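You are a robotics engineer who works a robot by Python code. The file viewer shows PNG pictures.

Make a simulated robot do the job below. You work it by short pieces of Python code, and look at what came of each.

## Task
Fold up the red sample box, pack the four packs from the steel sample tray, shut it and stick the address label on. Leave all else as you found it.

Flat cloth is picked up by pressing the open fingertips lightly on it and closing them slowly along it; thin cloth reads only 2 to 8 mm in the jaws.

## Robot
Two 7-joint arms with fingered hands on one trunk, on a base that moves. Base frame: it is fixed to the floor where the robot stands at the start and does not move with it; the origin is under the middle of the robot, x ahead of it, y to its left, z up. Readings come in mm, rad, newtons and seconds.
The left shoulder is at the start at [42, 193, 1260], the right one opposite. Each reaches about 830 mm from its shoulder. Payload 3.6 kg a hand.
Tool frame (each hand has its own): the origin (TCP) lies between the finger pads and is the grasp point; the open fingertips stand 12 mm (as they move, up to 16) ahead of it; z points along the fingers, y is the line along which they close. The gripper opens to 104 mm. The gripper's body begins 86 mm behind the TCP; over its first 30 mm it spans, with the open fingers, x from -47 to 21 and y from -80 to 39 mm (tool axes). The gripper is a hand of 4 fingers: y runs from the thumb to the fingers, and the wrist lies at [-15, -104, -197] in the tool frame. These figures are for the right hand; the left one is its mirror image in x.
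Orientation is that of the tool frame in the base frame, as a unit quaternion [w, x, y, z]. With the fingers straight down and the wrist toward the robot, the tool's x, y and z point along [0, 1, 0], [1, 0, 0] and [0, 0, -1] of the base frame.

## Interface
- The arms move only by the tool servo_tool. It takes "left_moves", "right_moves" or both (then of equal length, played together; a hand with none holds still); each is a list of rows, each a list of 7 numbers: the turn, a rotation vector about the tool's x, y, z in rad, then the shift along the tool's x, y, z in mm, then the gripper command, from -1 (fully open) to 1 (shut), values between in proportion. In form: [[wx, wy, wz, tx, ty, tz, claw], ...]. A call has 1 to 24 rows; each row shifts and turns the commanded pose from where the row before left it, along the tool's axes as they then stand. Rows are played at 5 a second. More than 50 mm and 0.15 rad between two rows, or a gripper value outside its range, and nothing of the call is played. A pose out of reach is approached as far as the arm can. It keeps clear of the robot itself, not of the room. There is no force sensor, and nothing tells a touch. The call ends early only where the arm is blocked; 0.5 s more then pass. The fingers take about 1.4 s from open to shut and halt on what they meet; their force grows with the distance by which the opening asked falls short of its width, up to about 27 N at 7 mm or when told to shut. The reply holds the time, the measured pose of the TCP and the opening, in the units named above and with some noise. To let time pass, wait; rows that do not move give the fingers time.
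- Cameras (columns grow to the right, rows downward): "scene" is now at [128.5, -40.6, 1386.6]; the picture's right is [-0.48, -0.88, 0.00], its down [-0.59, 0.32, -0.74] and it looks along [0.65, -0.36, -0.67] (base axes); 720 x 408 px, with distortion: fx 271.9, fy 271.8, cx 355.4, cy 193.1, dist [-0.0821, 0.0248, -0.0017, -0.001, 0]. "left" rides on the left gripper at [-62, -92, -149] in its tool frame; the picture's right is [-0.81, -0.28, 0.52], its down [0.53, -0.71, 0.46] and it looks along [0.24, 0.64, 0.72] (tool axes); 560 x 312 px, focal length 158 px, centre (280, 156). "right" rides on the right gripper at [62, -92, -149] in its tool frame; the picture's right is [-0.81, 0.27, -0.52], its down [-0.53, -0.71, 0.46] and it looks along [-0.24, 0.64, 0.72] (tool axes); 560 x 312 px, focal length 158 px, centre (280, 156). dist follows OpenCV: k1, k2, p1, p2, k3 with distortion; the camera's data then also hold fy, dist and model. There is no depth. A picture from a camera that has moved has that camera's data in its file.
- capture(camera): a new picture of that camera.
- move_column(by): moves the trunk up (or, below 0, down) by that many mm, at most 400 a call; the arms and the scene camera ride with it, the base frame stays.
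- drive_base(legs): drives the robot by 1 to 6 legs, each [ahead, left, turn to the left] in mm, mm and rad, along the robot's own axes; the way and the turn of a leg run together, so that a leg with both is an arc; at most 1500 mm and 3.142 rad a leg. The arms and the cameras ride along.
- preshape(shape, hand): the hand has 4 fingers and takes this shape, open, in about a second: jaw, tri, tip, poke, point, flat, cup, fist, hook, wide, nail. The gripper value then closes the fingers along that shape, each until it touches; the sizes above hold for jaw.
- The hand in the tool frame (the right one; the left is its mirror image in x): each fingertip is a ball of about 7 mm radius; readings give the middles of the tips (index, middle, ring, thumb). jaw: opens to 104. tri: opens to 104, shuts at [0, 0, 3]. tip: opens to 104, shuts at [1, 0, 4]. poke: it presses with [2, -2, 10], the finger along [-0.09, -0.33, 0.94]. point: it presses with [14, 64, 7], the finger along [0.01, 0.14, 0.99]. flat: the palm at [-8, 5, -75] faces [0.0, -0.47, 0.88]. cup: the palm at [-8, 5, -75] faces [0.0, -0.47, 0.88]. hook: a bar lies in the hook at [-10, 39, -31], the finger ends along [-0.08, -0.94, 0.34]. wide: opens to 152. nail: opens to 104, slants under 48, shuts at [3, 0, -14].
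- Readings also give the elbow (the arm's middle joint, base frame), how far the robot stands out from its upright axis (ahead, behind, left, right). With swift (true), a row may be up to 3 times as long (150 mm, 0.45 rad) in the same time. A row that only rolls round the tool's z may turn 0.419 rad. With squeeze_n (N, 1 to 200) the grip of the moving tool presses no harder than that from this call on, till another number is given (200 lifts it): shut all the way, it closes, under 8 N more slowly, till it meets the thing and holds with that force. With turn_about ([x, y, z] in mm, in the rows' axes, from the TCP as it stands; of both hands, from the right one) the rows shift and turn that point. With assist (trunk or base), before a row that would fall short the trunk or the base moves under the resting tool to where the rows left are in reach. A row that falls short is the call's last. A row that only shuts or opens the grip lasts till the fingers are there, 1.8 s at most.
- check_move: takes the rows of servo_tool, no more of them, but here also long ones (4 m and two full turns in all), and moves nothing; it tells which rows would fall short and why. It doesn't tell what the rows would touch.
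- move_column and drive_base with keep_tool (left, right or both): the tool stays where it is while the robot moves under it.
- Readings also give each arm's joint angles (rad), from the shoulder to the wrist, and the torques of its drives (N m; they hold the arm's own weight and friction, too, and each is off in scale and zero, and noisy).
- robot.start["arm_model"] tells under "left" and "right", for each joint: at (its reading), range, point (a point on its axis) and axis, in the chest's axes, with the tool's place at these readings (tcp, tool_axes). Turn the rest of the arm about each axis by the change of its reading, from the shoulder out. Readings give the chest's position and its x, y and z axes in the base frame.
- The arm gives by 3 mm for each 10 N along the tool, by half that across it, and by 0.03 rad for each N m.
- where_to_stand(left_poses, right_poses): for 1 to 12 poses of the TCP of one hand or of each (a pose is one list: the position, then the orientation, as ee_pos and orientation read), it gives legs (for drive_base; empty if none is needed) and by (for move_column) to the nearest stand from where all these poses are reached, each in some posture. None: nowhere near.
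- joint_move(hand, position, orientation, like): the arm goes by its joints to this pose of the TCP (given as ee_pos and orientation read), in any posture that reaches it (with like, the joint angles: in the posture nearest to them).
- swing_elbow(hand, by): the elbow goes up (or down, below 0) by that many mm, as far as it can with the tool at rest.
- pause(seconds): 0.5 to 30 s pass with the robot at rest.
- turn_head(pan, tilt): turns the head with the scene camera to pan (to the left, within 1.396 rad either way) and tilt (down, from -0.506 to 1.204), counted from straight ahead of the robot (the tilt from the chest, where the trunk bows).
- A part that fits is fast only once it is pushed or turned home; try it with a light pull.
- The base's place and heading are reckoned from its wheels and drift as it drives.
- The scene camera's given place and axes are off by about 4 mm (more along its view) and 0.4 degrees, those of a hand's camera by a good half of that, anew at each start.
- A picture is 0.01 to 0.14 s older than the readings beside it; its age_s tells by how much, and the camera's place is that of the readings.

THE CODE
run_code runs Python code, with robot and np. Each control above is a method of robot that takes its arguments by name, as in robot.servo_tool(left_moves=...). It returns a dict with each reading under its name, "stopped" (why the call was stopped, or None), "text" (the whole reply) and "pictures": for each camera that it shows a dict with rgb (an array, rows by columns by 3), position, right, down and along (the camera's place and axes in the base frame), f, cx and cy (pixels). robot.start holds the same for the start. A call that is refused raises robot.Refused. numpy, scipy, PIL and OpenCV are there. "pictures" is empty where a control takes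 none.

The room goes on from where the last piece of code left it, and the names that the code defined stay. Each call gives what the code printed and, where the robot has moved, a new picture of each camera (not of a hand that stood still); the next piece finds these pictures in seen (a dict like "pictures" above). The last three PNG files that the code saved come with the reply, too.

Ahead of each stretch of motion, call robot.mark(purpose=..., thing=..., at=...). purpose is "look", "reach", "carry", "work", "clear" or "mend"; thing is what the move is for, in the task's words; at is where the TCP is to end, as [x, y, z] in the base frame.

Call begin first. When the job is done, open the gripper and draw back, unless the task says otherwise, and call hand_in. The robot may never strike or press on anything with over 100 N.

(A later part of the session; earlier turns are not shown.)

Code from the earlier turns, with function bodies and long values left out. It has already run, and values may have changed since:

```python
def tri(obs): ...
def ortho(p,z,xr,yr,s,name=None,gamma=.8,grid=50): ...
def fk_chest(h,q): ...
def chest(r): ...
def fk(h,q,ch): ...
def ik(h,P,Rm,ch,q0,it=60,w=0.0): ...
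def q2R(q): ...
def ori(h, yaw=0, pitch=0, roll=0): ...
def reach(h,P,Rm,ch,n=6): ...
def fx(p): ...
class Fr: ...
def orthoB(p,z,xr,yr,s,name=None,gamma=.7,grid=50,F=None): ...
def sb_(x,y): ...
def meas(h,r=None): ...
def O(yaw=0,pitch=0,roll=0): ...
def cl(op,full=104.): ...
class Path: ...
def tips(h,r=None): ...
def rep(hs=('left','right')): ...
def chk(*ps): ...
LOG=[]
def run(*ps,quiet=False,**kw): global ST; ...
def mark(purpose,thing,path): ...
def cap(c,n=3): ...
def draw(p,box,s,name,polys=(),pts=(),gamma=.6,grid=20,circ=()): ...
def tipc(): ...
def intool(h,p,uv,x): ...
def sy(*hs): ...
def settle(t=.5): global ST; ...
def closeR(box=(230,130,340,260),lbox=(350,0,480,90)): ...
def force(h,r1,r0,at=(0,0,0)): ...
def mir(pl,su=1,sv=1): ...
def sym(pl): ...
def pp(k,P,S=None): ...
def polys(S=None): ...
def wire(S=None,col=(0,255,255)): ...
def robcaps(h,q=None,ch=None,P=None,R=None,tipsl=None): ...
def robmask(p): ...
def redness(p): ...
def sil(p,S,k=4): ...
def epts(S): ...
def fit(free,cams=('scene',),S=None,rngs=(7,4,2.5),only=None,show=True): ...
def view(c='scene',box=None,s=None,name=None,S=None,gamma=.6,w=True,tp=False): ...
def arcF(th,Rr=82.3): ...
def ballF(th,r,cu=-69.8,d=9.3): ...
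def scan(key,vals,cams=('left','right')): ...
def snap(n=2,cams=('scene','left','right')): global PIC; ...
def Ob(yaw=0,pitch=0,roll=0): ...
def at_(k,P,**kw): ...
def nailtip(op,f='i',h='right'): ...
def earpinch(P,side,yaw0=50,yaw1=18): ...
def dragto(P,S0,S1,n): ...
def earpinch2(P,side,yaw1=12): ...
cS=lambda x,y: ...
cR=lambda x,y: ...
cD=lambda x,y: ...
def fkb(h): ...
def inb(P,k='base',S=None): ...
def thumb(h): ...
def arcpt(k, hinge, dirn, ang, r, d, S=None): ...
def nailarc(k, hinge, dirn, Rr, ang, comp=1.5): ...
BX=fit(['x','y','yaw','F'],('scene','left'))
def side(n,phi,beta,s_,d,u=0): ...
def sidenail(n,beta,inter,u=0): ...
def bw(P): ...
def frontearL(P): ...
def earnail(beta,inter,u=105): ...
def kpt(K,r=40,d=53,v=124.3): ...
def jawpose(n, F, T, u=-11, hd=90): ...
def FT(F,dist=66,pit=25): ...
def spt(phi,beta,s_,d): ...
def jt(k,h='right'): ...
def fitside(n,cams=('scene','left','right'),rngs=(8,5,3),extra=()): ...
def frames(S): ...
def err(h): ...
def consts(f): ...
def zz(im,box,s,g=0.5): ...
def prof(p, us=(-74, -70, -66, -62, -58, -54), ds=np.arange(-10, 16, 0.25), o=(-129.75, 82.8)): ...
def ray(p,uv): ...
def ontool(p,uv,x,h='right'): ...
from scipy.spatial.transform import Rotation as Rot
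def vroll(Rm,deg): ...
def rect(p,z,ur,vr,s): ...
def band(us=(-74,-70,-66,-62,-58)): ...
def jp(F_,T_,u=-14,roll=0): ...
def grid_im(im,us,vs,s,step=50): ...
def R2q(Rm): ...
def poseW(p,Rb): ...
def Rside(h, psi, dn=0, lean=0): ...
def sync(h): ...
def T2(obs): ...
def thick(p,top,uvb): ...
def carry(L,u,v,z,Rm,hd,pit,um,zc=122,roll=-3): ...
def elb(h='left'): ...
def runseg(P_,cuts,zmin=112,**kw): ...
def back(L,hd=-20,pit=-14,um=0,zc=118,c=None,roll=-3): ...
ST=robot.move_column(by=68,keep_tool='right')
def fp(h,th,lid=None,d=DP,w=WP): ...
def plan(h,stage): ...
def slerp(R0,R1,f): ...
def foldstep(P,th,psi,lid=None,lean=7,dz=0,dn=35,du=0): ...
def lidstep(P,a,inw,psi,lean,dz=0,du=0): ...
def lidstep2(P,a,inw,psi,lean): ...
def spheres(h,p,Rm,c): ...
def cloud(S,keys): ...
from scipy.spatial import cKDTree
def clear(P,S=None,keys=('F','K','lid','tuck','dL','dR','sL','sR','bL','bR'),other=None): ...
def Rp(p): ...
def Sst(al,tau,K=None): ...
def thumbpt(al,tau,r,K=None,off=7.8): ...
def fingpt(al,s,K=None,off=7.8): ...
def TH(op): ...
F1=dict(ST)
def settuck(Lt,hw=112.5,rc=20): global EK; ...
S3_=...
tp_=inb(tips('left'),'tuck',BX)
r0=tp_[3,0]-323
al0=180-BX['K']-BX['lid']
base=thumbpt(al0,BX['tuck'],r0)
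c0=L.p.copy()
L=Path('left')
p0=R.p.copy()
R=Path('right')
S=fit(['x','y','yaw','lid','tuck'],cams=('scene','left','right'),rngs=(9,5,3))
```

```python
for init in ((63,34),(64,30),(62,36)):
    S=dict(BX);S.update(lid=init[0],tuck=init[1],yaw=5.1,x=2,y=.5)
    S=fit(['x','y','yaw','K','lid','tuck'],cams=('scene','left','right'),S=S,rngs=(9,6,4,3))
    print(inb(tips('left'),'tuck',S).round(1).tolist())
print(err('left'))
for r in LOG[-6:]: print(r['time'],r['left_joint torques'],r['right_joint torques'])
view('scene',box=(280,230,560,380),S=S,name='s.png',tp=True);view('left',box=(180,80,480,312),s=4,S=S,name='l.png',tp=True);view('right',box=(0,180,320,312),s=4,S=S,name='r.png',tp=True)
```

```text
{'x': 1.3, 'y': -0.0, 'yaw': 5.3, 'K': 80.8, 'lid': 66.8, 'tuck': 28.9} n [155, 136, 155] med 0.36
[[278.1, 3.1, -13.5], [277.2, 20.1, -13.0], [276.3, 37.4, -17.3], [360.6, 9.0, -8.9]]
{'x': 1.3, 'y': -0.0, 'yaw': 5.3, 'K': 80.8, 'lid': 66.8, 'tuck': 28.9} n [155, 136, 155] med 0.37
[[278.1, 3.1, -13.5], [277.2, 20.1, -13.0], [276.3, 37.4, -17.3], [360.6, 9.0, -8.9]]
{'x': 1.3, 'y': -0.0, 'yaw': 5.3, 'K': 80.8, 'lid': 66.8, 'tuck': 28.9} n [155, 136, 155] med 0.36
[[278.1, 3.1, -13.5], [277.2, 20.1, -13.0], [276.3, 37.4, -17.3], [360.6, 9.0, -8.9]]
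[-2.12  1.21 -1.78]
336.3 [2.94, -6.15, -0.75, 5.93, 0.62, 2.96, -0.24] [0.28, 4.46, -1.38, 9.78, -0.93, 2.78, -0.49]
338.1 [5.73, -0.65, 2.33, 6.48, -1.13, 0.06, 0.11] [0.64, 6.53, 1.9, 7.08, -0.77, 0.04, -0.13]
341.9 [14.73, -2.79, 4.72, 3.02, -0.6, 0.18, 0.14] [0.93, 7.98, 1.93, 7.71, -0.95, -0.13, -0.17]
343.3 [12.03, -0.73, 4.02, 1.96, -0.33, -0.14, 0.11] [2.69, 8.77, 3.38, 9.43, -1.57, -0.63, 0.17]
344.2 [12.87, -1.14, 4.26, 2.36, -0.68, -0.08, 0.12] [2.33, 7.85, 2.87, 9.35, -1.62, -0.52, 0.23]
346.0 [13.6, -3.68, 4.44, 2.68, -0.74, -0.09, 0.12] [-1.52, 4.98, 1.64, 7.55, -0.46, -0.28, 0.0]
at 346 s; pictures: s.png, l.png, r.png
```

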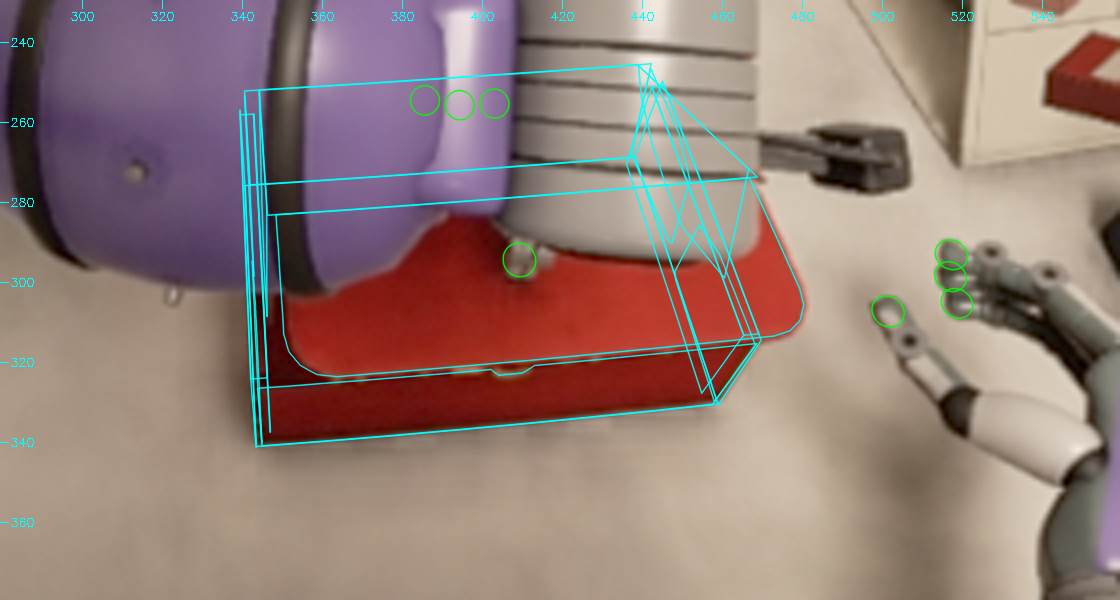

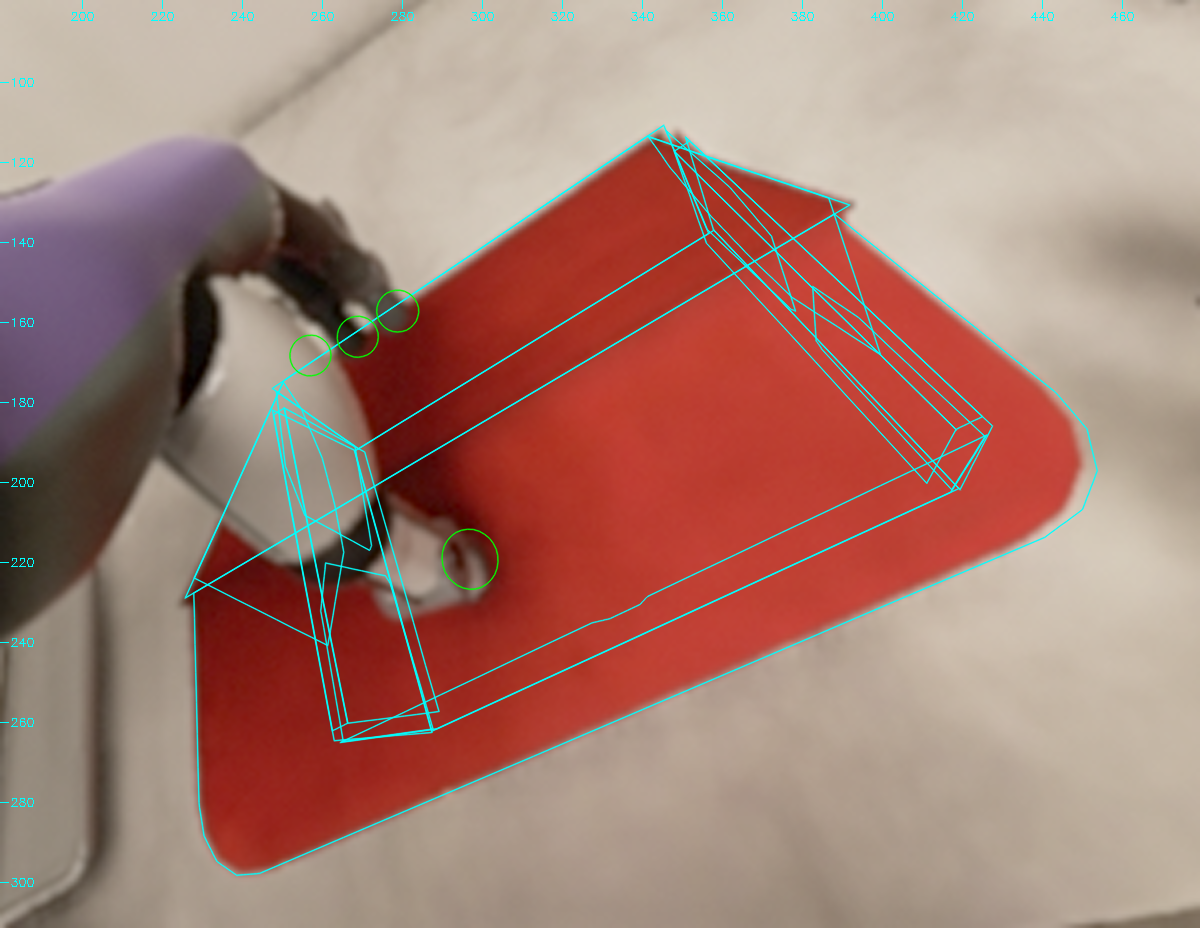

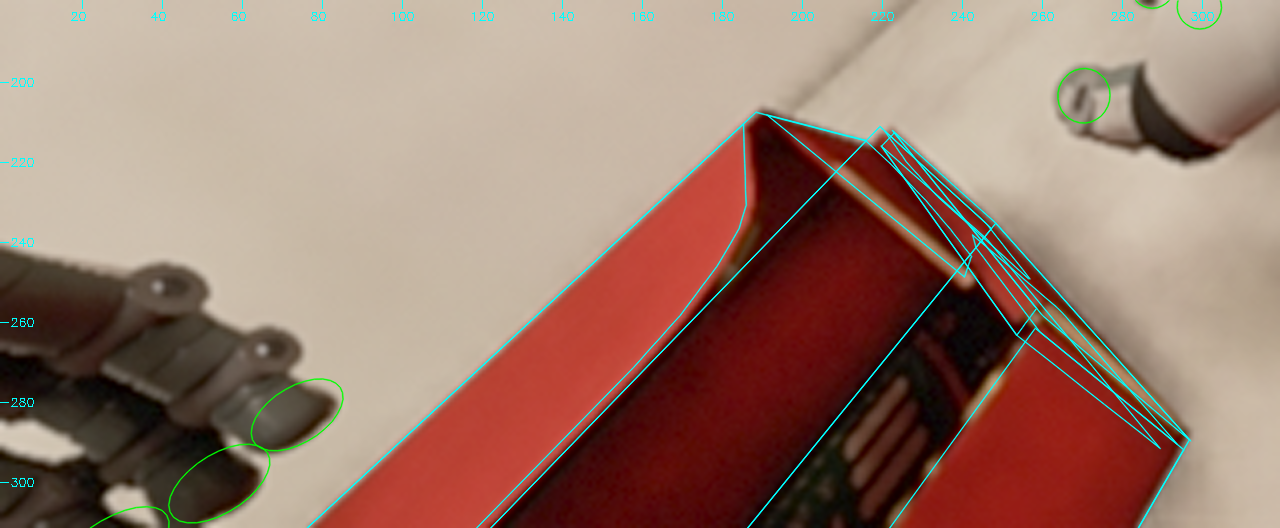

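```python
BX.update(x=1.6,y=0.1,yaw=5.3,K=82,lid=65.6,tuck=29.5)
RS=Ob(86,0,0); print(RS.round(2))
def kpt(v,h_,off,K=None): 
    S=dict(BX); S['K']=BX['K'] if K is None else K
    return pp('K',(81+h_,v,-off),S)
IDX=lambda op: np.array([6,op/2+7,4.])
gS=kpt(35,66,7.8+8)-RS@IDX(70); print(gS, inb(gS+RS@TH(70),'K'))
R=Path('right'); L=Path('left'); Rr=R.R; print(np.degrees(Rot.from_matrix(Rr.T@RS).magnitude()))
R.to([-10,-205,165],slerp(Rr,RS,.3),cl(40),n=6).to([85,-160,175],slerp(Rr,RS,.65),cl(55),n=7).to([125,-60,130],slerp(Rr,RS,.92),cl(70),n=5).to(gS+[6,-4,14],RS,n=2).to(gS,n=1).smooth(3)
clear(R,other=L); t=chk(R)
print([round(np.linalg.norm(p+Rm@[-15,-104,-197]-[-400,-101,485])) for p,Rm,c in R.k])
```

```text
[[-1.   -0.02  0.  ]
 [-0.02  1.    0.  ]
 [ 0.    0.   -1.  ]]
[110.7    2.87  68.46] [148.3  -50.21 -15.67]
153.26341449129126
0 [ -56. -204.  135.] op 30 sR 60 sph 15  other 145
1 [ -47. -204.  141.] op 32 sR 65 sph 15  other 148
2 [ -38. -204.  147.] op 34 dR 65 sph 15  other 151
3 [ -28. -204.  153.] op 36 dR 65 sph 15  other 154
4 [ -19. -204.  158.] op 38 dR 66 sph 15  other 156
5 [  -8. -202.  163.] op 40 dR 66 sph 15  other 159
6 [   4. -198.  166.] op 42 dR 66 sph 15  other 160
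7 [  17. -192.  168.] op 44 dR 65 sph 15  other 160
8 [  31. -186.  169.] op 46 dR 64 sph 15  other 161
9 [  44. -179.  171.] op 49 dR 64 sph 15  other 157
10 [  58. -173.  172.] op 51 dR 65 sph 15  other 150
11 [  71. -165.  172.] op 53 dR 65 sph 15  other 144
12 [  82. -154.  170.] op 55 lid 63 sph 15  other 136
13 [  92. -138.  165.] op 58 dR 56 sph 15  other 123
14 [ 101. -120.  157.] op 61 lid 47 sph 15  other 108
15 [ 109. -100.  148.] op 64 lid 37 sph 15  other 96
16 [115. -79. 137.] op 67 lid 30 sph 15  other 87
17 [119. -56. 123.] op 70 lid 25 sph 15  other 78
18 [119. -33. 106.] op 70 lid 15 sph 15  other 72
19 [116. -13.  87.] op 70 lid 10 sph 0  other 69
20 [111.   3.  68.] op 70 K 5 sph 1  other 66
check 21 : every row is in reach
right fingertips at the last pose, as now bent (base frame): [[836.0, -148.0, 889.0], [853.0, -149.0, 889.0], [869.0, -149.0, 893.0], [838.0, -191.0, 890.0]]
[360, 367, 374, 383, 393, 404, 416, 430, 444, 458, 473, 488, 501, 514, 525, 536, 547, 557, 564, 570, 572]
at 346 s; pictures: scene
```

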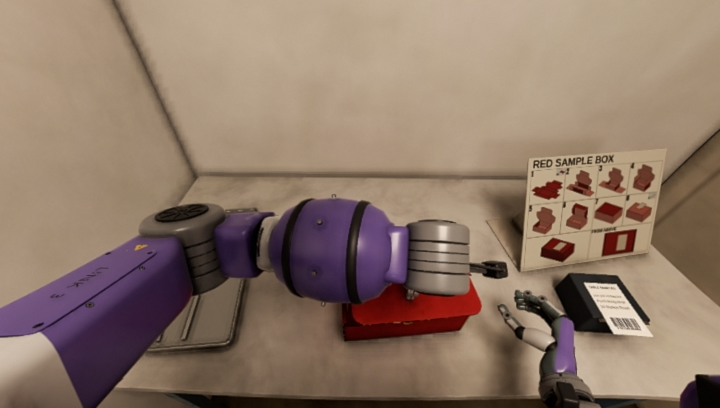

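```python
KR=list(R.k)
VT=6.
FG=lambda op: np.array([0,op/2+7.3,4.2])
def hookstep(P,al,tau,r,p,op,K=84,d=(0,0,0),n=1):
    P.to(thumbpt(al,tau,r,K=K,off=9)+np.array(d,float),Rp(p),cl(op),at=FG(op),n=n)
def hookplan():
    L=Path('left')
    hookstep(L,34,29,61,20,22,n=4)
    for tau,p in ((45,34),(60,49),(72,58),(85,60)): hookstep(L,36,tau,61,p,12,n=2)
    hookstep(L,35,105,57,52,52,n=3); hookstep(L,25,105,56,54,52,n=2)
    return L
L=hookplan(); R=Path('right'); t=chk(L)
print([(p+Rm@[15,-104,-197]).round().tolist() for p,Rm,c in L.k])
print({k:ST[k] for k in ST if 'stand' in k or 'out' in k})
X=np.concatenate([np.c_[spheres('right',*k)] for k in KR]); 
card=np.concatenate([np.linspace([85,v,0],[231,v+23,264],30) for v in np.linspace(-338,-740,30)])
print('card clearance',(cKDTree(card).query(X[:,:3])[0]-X[:,3]).min())
```

```text
check 17 : left hand would fall short: row 6, 7, 8, 9, 10, 12 (row 6: joint 2, 6 at its end (1 is at the shoulder); short by 5.0 mm and 0.105 rad; another posture of the arm reaches the last pose; with assist the robot looks for a place from which the rows are in reach)
left fingertips at the last pose, as now bent (base frame): [[663.0, -158.0, 928.0], [663.0, -141.0, 928.0], [661.0, -124.0, 931.0], [614.0, -151.0, 860.0]]
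[[-176.0, 8.0, 372.0], [-213.0, 3.0, 361.0], [-250.0, -1.0, 348.0], [-285.0, -5.0, 334.0], [-298.0, -7.0, 307.0], [-309.0, -8.0, 278.0], [-319.0, -9.0, 242.0], [-326.0, -9.0, 204.0], [-326.0, -9.0, 180.0], [-325.0, -9.0, 156.0], [-321.0, -9.0, 146.0], [-317.0, -8.0, 136.0], [-315.0, -8.0, 138.0], [-313.0, -8.0, 139.0], [-310.0, -8.0, 140.0], [-313.0, -8.0, 123.0], [-315.0, -8.0, 105.0]]
{"right joints allow a turn about the tool's z of": [2.618, 0.0], 'stands out': [434.0, 260.0, 262.0, 397.0]}
card clearance 108.11984750168546
at 346 s; pictures: scene
```

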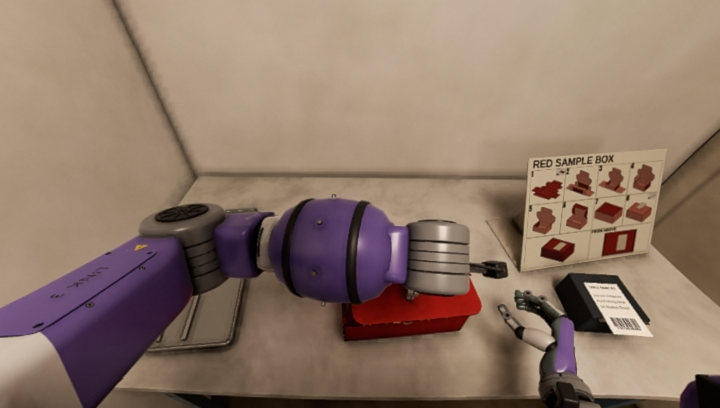

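```python
def Rhook(al,tau,p,sk):
    n=frames(Sst(al,tau,84))['tuck'][0][:,2]   # inner normal of the tuck (push direction)
    return Rot.from_rotvec(n*np.radians(sk)).as_matrix()@Rp(p)
def hookstep(P,al,tau,r,p,op,sk,K=84,d=(0,0,0),n=1):
    P.to(thumbpt(al,tau,r,K=K,off=9)+np.array(d,float),Rhook(al,tau,p,sk),cl(op),at=FG(op),n=n)
def hookplan(sk,pm):
    L=Path('left')
    hookstep(L,34,29,60,20,24,sk,n=5)
    for tau,p in ((45,33),(60,46),(72,pm-2),(85,pm)): hookstep(L,36,tau,60,p,15,sk,n=2)
    hookstep(L,35,105,57,52,52,sk*.7,n=3); hookstep(L,25,105,56,54,52,sk*.6,n=2)
    return L
for VT,sk,pm in ((30,0,56),(30,20,56),(30,30,58),(15,30,58)):
    L=hookplan(sk,pm); print(VT,sk,pm,[(p+Rm@[15,-104,-197]).round().tolist() for p,Rm,c in L.k[4::3]]); t=chk(L)
```

```text
30 0 56 [[-287.0, 19.0, 334.0], [-319.0, 16.0, 249.0], [-326.0, 15.0, 172.0], [-317.0, 16.0, 148.0], [-315.0, 16.0, 123.0]]
check 18 : left hand would fall short: row 7, 8, 9, 10, 11, 13, 18 (row 7: joint 2, 6 at its end (1 is at the shoulder); short by 4.0 mm and 0.087 rad; another posture of the arm reaches the last pose; with assist the robot looks for a place from which the rows are in reach)
left fingertips at the last pose, as now bent (base frame): [[663.0, -134.0, 928.0], [664.0, -117.0, 928.0], [661.0, -100.0, 931.0], [614.0, -127.0, 860.0]]
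30 20 56 [[-276.0, 86.0, 333.0], [-309.0, 80.0, 254.0], [-319.0, 75.0, 181.0], [-314.0, 53.0, 157.0], [-315.0, 28.0, 127.0]]
check 18 : every row is in reach
left fingertips at the last pose, as now bent (base frame): [[663.0, -135.0, 926.0], [664.0, -119.0, 930.0], [662.0, -103.0, 937.0], [615.0, -113.0, 861.0]]
30 30 58 [[-262.0, 118.0, 331.0], [-296.0, 110.0, 258.0], [-309.0, 105.0, 182.0], [-311.0, 73.0, 159.0], [-314.0, 33.0, 130.0]]
check 18 : every row is in reach
left fingertips at the last pose, as now bent (base frame): [[663.0, -136.0, 926.0], [664.0, -120.0, 931.0], [663.0, -104.0, 939.0], [615.0, -106.0, 863.0]]
15 30 58 [[-261.0, 103.0, 331.0], [-295.0, 95.0, 258.0], [-308.0, 90.0, 182.0], [-310.0, 58.0, 159.0], [-313.0, 18.0, 130.0]]
check 18 : every row is in reach
left fingertips at the last pose, as now bent (base frame): [[663.0, -151.0, 925.0], [664.0, -134.0, 931.0], [662.0, -119.0, 939.0], [615.0, -121.0, 863.0]]
at 346 s; pictures: scene
```

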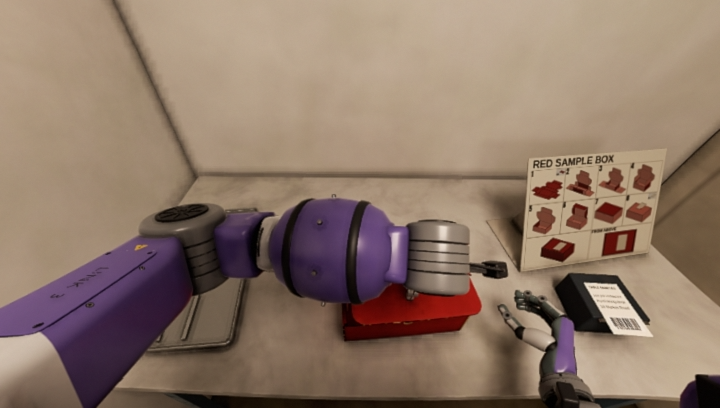

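```python
VT=9.; SK=28
L=hookplan(SK,58); t=chk(L)
R=Path('right'); R.k=list(KR); R.p,R.R,R.c=KR[-1]
L=Path('left'); L.wait(12); Rl=L.R
EO=np.array([2.,-1,1.5])
f0=L.p+L.R@FG(70); f1=thumbpt(34,30,60,K=84,off=9)+EO+[0,0,-1]
print(f0,f1)
for f,op,pt,sk in ((.06,66,0,2),(.25,56,0,8),(.5,46,1,15),(.75,37,2,22),(.96,31,3,28),(1,30,10,28),(1,30,17,28),(1,30,23,28)):
    p_=f0+(f1-f0)*f; p_[2]=f1[2] if f>.1 else f0[2]+4
    L.to(p_,Rhook(34,30,pt,sk),cl(op),at=FG(op),n=1)
print([inb(p+Rm@TH((1-c)*52),'tuck',Sst(34,30,84)).round(1).tolist() for p,Rm,c in L.k[12:]])
t=chk(L,R)
clear(L,S=Sst(34,30,84),other=R)
```

```text
check 18 : every row is in reach
left fingertips at the last pose, as now bent (base frame): [[663.0, -156.0, 925.0], [664.0, -140.0, 930.0], [662.0, -125.0, 938.0], [614.0, -128.0, 863.0]]
[  9.34   8.2  181.07] [-97.7   -1.26 186.64]
[[361.4, 10.2, -10.9], [371.3, 17.4, -11.8], [386.7, 23.4, -9.5], [402.7, 27.2, -7.5], [417.6, 29.5, -5.8], [420.3, 28.6, -0.1], [419.0, 27.9, 5.2], [417.4, 27.1, 9.6]]
check 21 : every row is in reach
left fingertips at the last pose, as now bent (base frame): [[645.0, -163.0, 1018.0], [653.0, -149.0, 1017.0], [661.0, -133.0, 1021.0], [580.0, -122.0, 984.0]]
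right fingertips at the last pose, as now bent (base frame): [[836.0, -148.0, 889.0], [853.0, -149.0, 889.0], [869.0, -149.0, 893.0], [838.0, -191.0, 890.0]]
0 [-33.   5. 185.] op 70 tuck 1 sph 15  other 145
1 [-33.   5. 185.] op 70 tuck 1 sph 15  other 148
2 [-33.   5. 185.] op 70 tuck 1 sph 15  other 151
3 [-33.   5. 185.] op 70 tuck 1 sph 15  other 154
4 [-33.   5. 185.] op 70 tuck 1 sph 15  other 156
5 [-33.   5. 185.] op 70 tuck 1 sph 15  other 159
6 [-33.   5. 185.] op 70 tuck 1 sph 15  other 160
7 [-33.   5. 185.] op 70 tuck 1 sph 15  other 160
8 [-33.   5. 185.] op 70 tuck 1 sph 15  other 161
9 [-33.   5. 185.] op 70 tuck 1 sph 15  other 157
10 [-33.   5. 185.] op 70 tuck 1 sph 15  other 150
11 [-33.   5. 185.] op 70 tuck 1 sph 15  other 144
12 [-37.   5. 189.] op 66 tuck 5 sph 15  other 139
13 [-53.   8. 191.] op 56 tuck 6 sph 15  other 136
14 [-74.   9. 190.] op 46 tuck 3 sph 15  other 145
15 [-96.   9. 190.] op 37 tuck 1 sph 15  other 159
16 [-115.    8.  189.] op 31 tuck 3 sph 0  other 172
17 [-119.    7.  187.] op 30 tuck 3 sph 5  other 166
18 [-119.    7.  184.] op 30 tuck 3 sph 5  other 155
19 [-118.    7.  182.] op 30 tuck 3 sph 5  other 146
20 [-118.    7.  182.] op 30 tuck 3 sph 5  other 134
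at 346 s; pictures: scene
```

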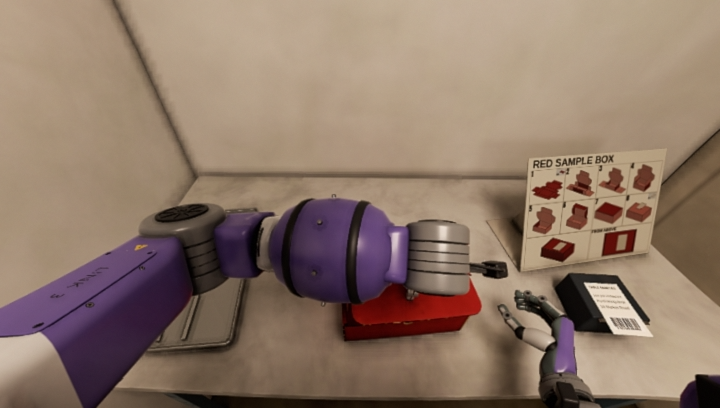

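```python
mark('reach','back wall and tuck of the red sample box',R)
run(L,R)
snap(2)
S=dict(BX); S.update(lid=64,tuck=30)
S=fit(['x','y','yaw','K','lid','tuck'],cams=('scene','left','right'),S=S,rngs=(10,6,4,3))
print(inb(tips('left'),'tuck',S).round(1).tolist(),inb(tips('right'),'K',S).round(1).tolist()); print(err('left'),err('right'))
view('scene',box=(280,180,560,380),S=S,name='s.png',tp=True);view('left',S=S,name='l.png',tp=True);view('right',S=S,name='r.png',tp=True)
```

```text
t 350.7 stopped None chest [329.1, -24.5, 1312.3]
left tcp [-118.32    6.85  183.  ] err [-0.13 -0.26  1.39] rot [ 0.51 -0.01  0.04] op 30.8 jaw
   tips [[-100.7, -6.9, 188.4], [-94.2, 9.4, 187.7], [-88.8, 24.6, 191.5], [-137.7, 14.0, 171.3]] 
   local [[-6.0, 21.9, 3.7], [11.5, 21.5, 3.8], [27.5, 22.4, -0.3], [-0.6, -23.6, 2.6]] 
   q [1.215, 0.267, -1.927, 2.363, -0.147, -1.735, 1.665] tq [10.45, -1.05, 4.1, 3.89, -0.77, 0.13, 0.16] elbow [-130.  345.  335.]
right tcp [110.91   3.48  69.7 ] err [0.21 0.61 1.24] rot [-0.02  0.23  0.11] op 67.9 jaw
   tips [[104.0, 45.7, 65.5], [121.0, 45.3, 65.6], [137.3, 45.8, 69.4], [111.4, -39.6, 66.9]] 
   local [[5.9, 42.4, 4.2], [-11.1, 41.6, 4.0], [-27.4, 41.7, 0.2], [0.6, -43.1, 2.8]] 
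   q [0.984, 0.316, -0.733, 0.909, -1.796, 1.346, 1.789] tq [12.23, 1.29, 2.67, 6.16, 0.74, -0.24, 0.12] elbow [-150. -179.  306.]
{'x': 2.3, 'y': -0.5, 'yaw': 5.9, 'K': 82.9, 'lid': 64.0, 'tuck': 24.3} n [271, 204, 79] med 0.31
[[386.6, 4.2, -8.0], [378.5, 19.8, -8.6], [372.2, 34.3, -13.3], [418.3, 28.8, 14.2]] [[147.8, 35.6, -16.7], [150.0, 33.5, -33.5], [155.7, 32.3, -49.1], [149.0, -50.1, -15.2]]
[-0.16 -0.32  1.12] [0.42 0.97 0.74]
at 351 s; pictures: scene, right, left, s.png, l.png, r.png
```

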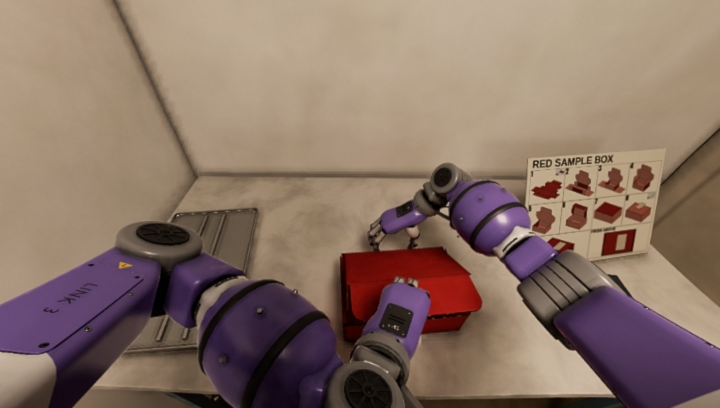

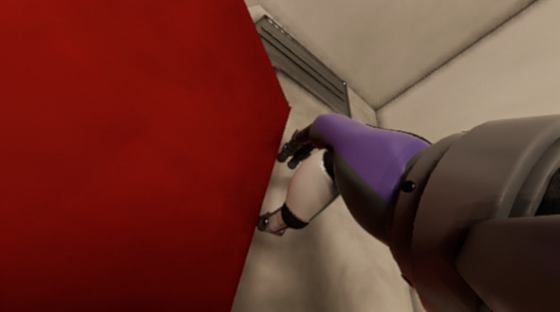

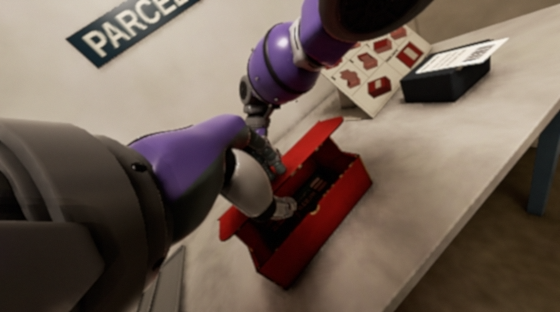

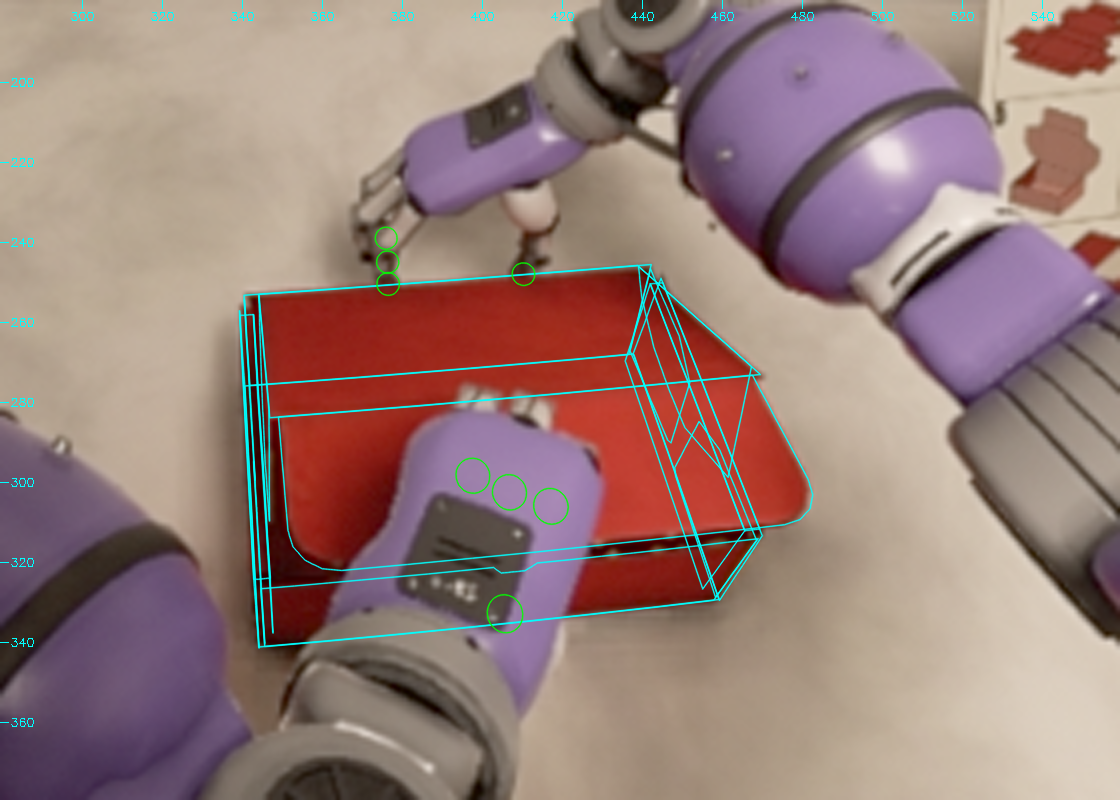

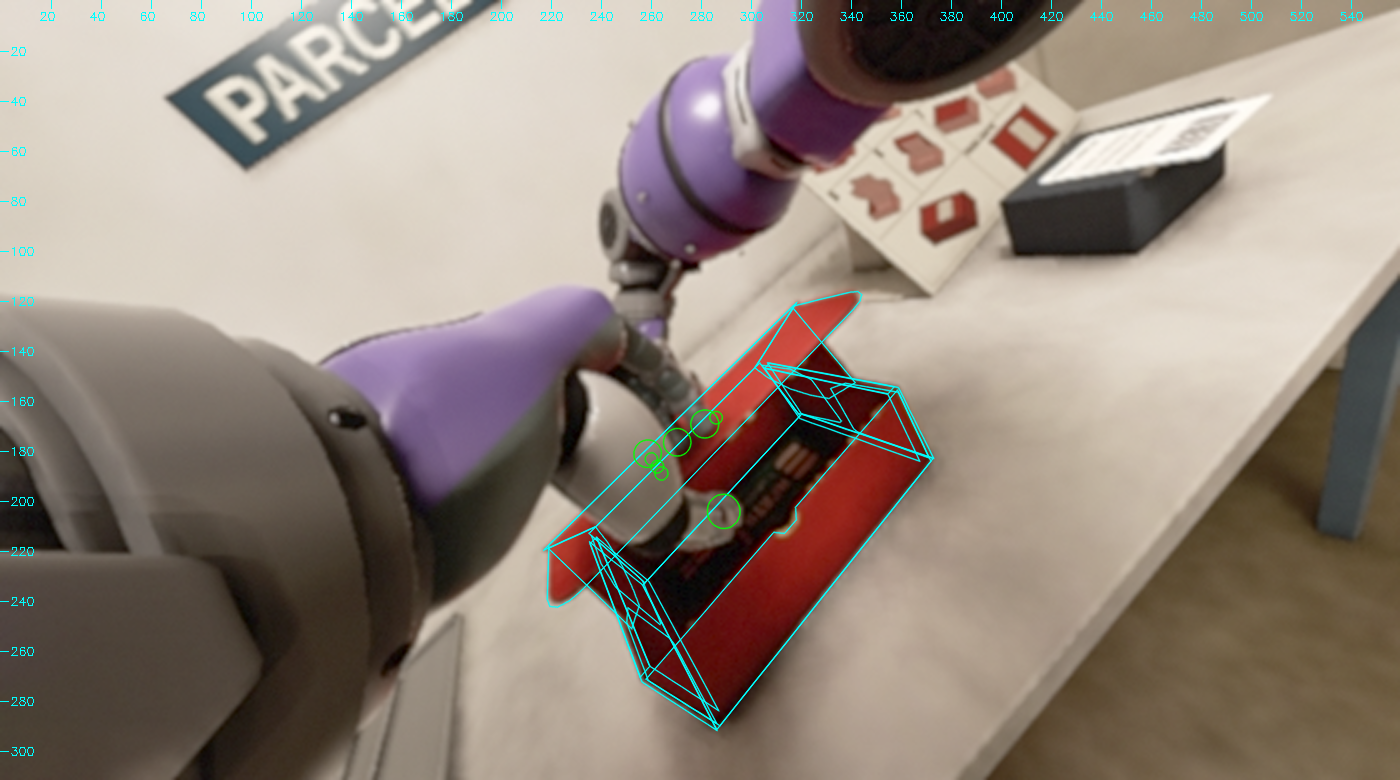

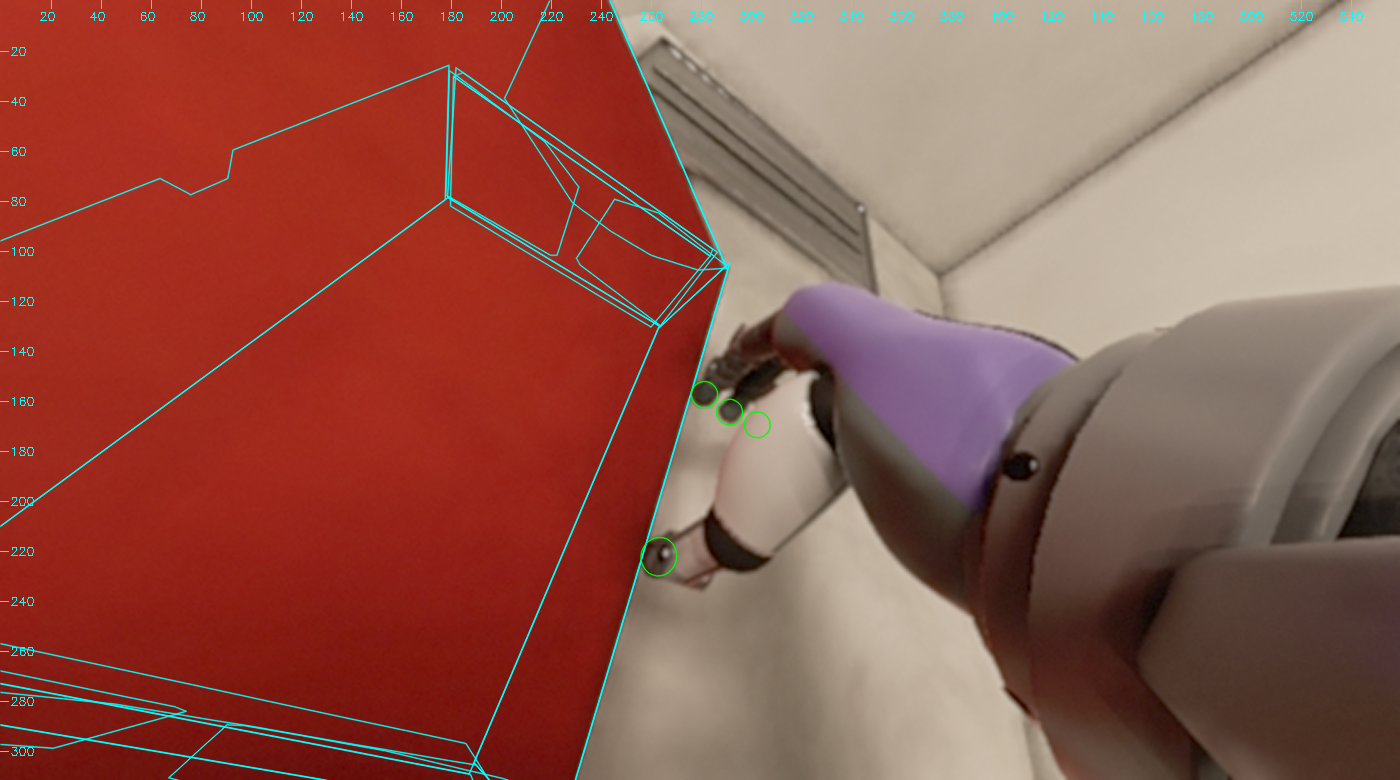

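```python
BX.update(x=2.3,y=-0.5,yaw=5.8,K=82.9,lid=64.0,tuck=24.3)
F1=dict(ST)
L=Path('left'); R=Path('right')
ub=frames(BX)['base'][0][:,0]
R.by(-ub*9,n=2)
EO=np.array([0,0,-1.])
hookstep(L,33.5,28,60,20,15,SK,d=EO,n=2)
hookstep(L,34.5,38,60,26.5,15,SK,d=EO+ub*1,n=1)
hookstep(L,35.5,49,60,34,15,SK,d=EO+ub*2,n=2)
hookstep(L,36,62,60,46,15,SK,d=EO+ub*3+[0,0,-1],n=2)
print(np.array([k[0] for k in L.k]).round())
t=chk(L,R)
if 'every row' in t:
    mark('work','tuck of the red sample box',L)
    run(L,R)
    snap(2)
    S=dict(BX); S.update(K=84,lid=61,tuck=58)
    S=fit(['x','y','yaw','K','lid','tuck'],cams=('scene','left','right'),S=S,rngs=(10,6,4,3))
    print(inb(tips('left'),'tuck',S).round(1).tolist(),inb(tips('right'),'K',S).round(1).tolist()); print(err('left'),err('right'))
    view('scene',box=(280,180,560,380),S=S,name='s.png',tp=True);view('left',box=(160,80,440,312),s=4,S=S,name='l.png',tp=True)
```

```text
[[-116.    6.  183.]
 [-114.    4.  184.]
 [-112.    4.  176.]
 [-111.    4.  171.]
 [-109.    4.  166.]
 [-107.    5.  158.]
 [-104.    5.  150.]]
check 7 : every row is in reach
left fingertips at the last pose, as now bent (base frame): [[640.0, -158.0, 984.0], [647.0, -143.0, 987.0], [651.0, -128.0, 994.0], [615.0, -133.0, 956.0]]
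right fingertips at the last pose, as now bent (base frame): [[829.0, -127.0, 889.0], [846.0, -128.0, 889.0], [862.0, -130.0, 893.0], [827.0, -212.0, 890.0]]
t 352.6 stopped None chest [326.7, -24.0, 1313.0]
left tcp [-108.73    4.82  154.5 ] err [-4.87 -0.19  4.15] rot [-0.19 -0.22 -0.02] op 19.3 jaw
   tips [[-99.0, -6.2, 161.0], [-93.9, 9.5, 163.6], [-91.3, 25.5, 167.9], [-118.5, 7.9, 141.0]] 
   local [[-5.6, 14.7, 3.2], [11.1, 13.8, 3.5], [27.6, 12.3, 0.8], [-3.1, -16.5, 2.5]] 
   q [1.021, 0.201, -2.107, 2.119, -0.726, -1.812, 1.517] tq [11.47, 2.36, 3.94, 1.49, -0.1, -0.87, -0.02] elbow [-168.  325.  275.]
right tcp [102.95   1.78  71.5 ] err [ 1.21 -0.19  3.04] rot [ 0.12 -0.11 -0.12] op 63.4 jaw
   tips [[97.9, 40.9, 67.7], [113.1, 40.9, 68.0], [129.5, 44.0, 71.4], [104.1, -35.6, 68.3]] 
   local [[4.3, 39.2, 3.9], [-10.9, 38.9, 3.6], [-27.4, 41.7, 0.2], [-0.4, -37.4, 3.1]] 
   q [0.949, 0.347, -0.731, 0.991, -1.799, 1.34, 1.833] tq [9.58, 1.91, 1.73, 5.73, 0.84, 1.27, 0.26] elbow [-155. -185.  296.]
{'x': 0.7, 'y': -0.4, 'yaw': 5.1, 'K': 82.7, 'lid': 63.6, 'tuck': 52.1} n [281, 159, 75] med 0.39
[[383.0, 3.1, -8.4], [376.0, 18.3, -8.8], [370.9, 34.0, -11.6], [406.6, 18.9, 4.9]] [[149.3, 32.6, -10.8], [151.6, 31.3, -25.8], [157.1, 32.9, -41.8], [149.9, -44.2, -10.2]]
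[-5.3   0.15  3.66] [0.26 0.71 2.5 ]
at 353 s; pictures: scene, right, left, s.png, l.png
```

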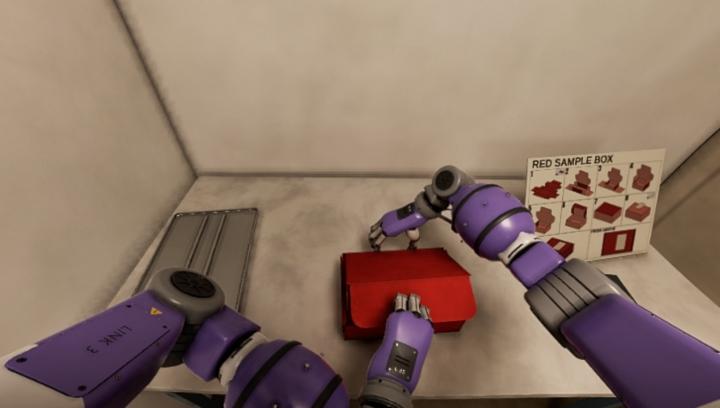

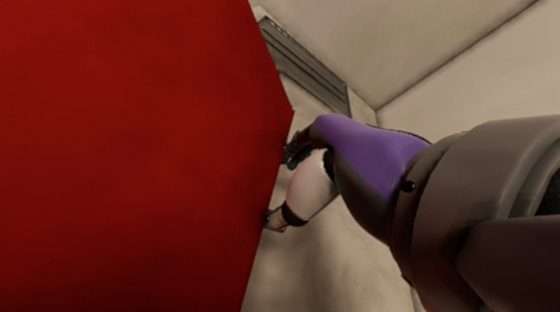

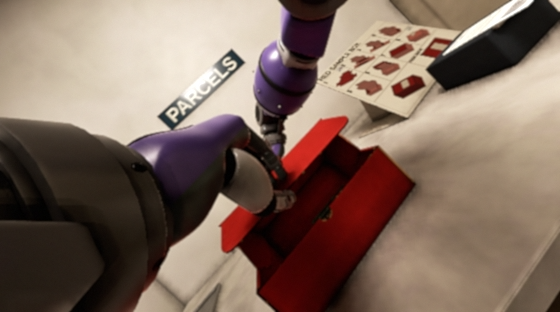

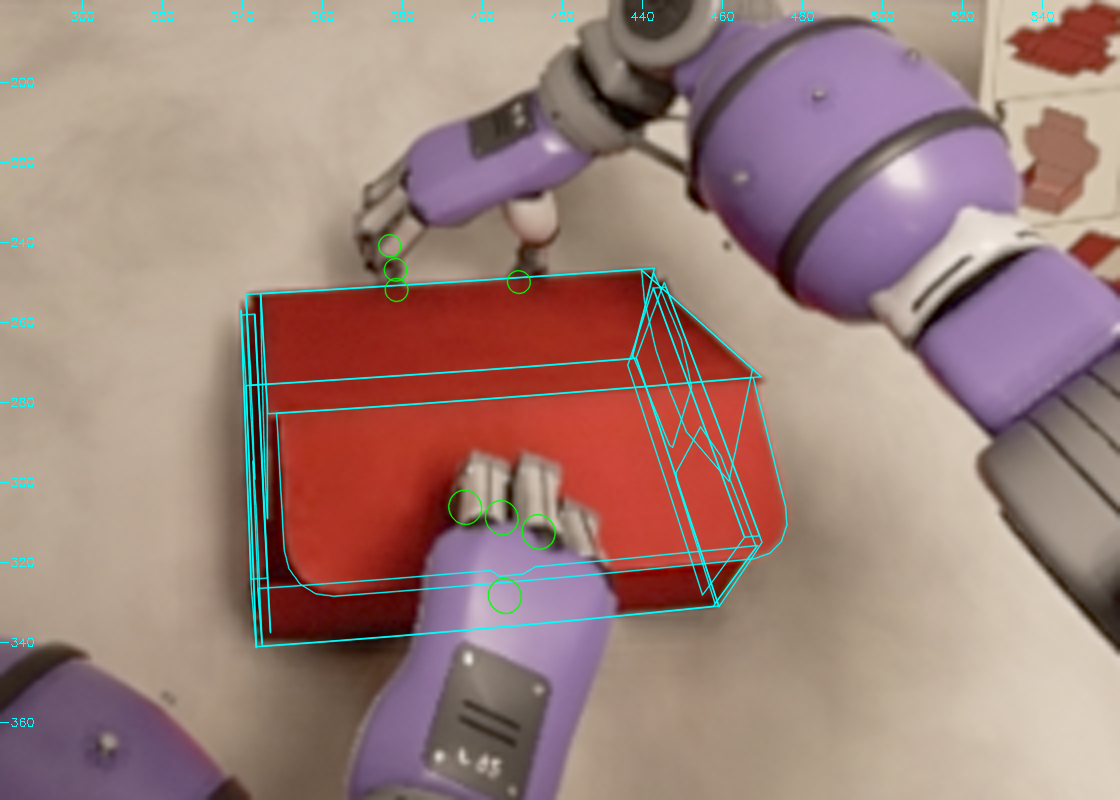

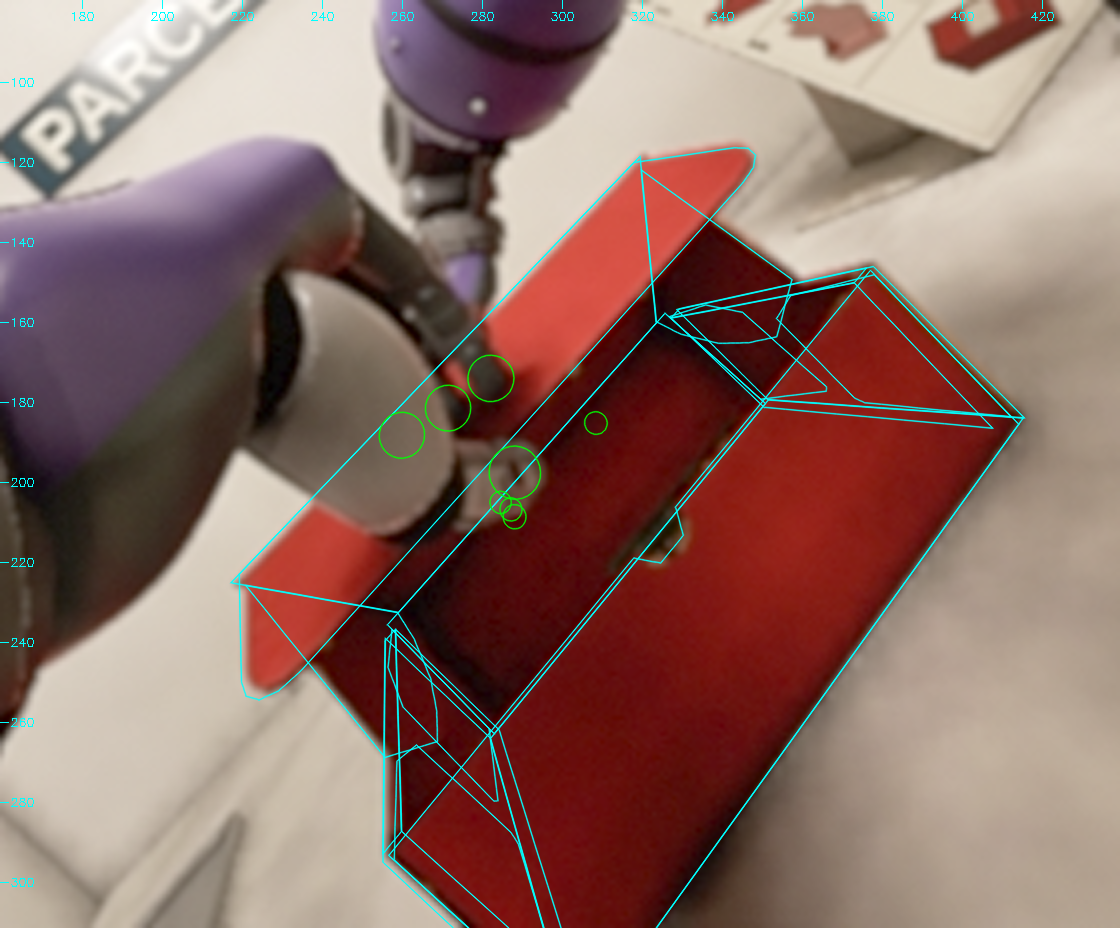

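```python
BX.update(S); print(force('left',ST,F1),force('right',ST,F1))
L=Path('left')
al=180-BX['K']-BX['lid']; VT=8.5
E0=L.p+L.R@FG(15)-thumbpt(al,BX['tuck'],58,K=BX['K'],off=9); print(al,E0)
hookstep(L,34.3,62,58,50,15,SK,K=82.5,d=E0+[.8,0,.3],n=1)
hookstep(L,34.8,71,57.5,54,15,SK,K=82.4,d=E0+[1.6,0,.6],n=1)
hookstep(L,35,80,57,57,15,SK,K=82.3,d=E0+[2.2,0,1],n=1)
hookstep(L,35,88,56,58,15,SK,K=82.2,d=E0+[2.6,0,1.5],n=1)
print(np.array([k[0] for k in L.k]).round())
t=chk(L)
if 'every row' in t:
    mark('work','tuck of the red sample box',L)
    run(L)
    snap(2)
    S=dict(BX); S.update(lid=62.5,tuck=86)
    S=fit(['x','y','yaw','K','lid','tuck'],cams=('scene','left','right'),S=S,rngs=(10,6,4,3))
    print(inb(tips('left'),'tuck',S).round(1).tolist(),inb(tips('right'),'K',S).round(1).tolist()); print(err('left'),err('right'),force('right',ST,F1))
    view('scene',box=(280,180,560,380),S=S,name='s.png',tp=True);view('left',box=(160,80,440,312),s=4,S=S,name='l.png',tp=True)
```

```text
(array([-5.51, -3.26,  3.78]), array([ 0.23,  0.15, -0.23,  0.03, -0.01,  0.01,  0.02])) (array([ 6.43,  1.99, -0.41]), array([-0.15, -0.11,  0.22,  0.16, -0.01,  0.03, -0.07]))
33.68382618340917 [ 6.26 -0.36 -4.9 ]
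[[-99.   5. 142.]
 [-93.   6. 135.]
 [-86.   7. 128.]
 [-80.   7. 123.]]
check 4 : every row is in reach
left fingertips at the last pose, as now bent (base frame): [[658.0, -155.0, 954.0], [662.0, -140.0, 959.0], [664.0, -124.0, 966.0], [645.0, -138.0, 931.0]]
t 353.9 stopped None chest [328.8, -24.5, 1313.4]
left tcp [-82.12   8.03 124.7 ] err [-1.94  1.11  1.38] rot [ 0.11  0.05 -0.03] op 13.0 jaw
   tips [[-75.5, -1.8, 128.7], [-72.7, 13.3, 136.4], [-70.9, 29.4, 143.3], [-85.8, 10.5, 118.2]] 
   local [[-6.0, 10.5, 3.1], [11.1, 11.2, 1.8], [28.6, 10.5, 0.1], [-1.0, -7.8, 0.5]] 
   q [0.813, 0.206, -2.007, 1.836, -1.03, -1.707, 1.381] tq [8.86, -3.03, 3.57, 3.96, -0.88, -0.32, 0.11] elbow [-214.  324.  242.]
{'x': -0.9, 'y': -0.4, 'yaw': 4.6, 'K': 82.4, 'lid': 58.6, 'tuck': 96.7} n [300, 155, 72] med 0.53
[[392.7, 4.6, -7.2], [384.1, 19.4, -7.9], [376.6, 35.3, -9.1], [406.6, 17.6, -9.4]] [[149.3, 34.1, -11.2], [151.7, 34.3, -27.3], [157.5, 33.5, -42.9], [149.9, -46.9, -12.4]]
[-1.85  1.44  1.33] [1.13 0.39 2.78] (array([4.68, 0.82, 0.59]), array([-0.24,  0.08,  0.34, -0.19,  0.09,  0.03, -0.12]))
at 354 s; pictures: scene, right, left, s.png, l.png
```

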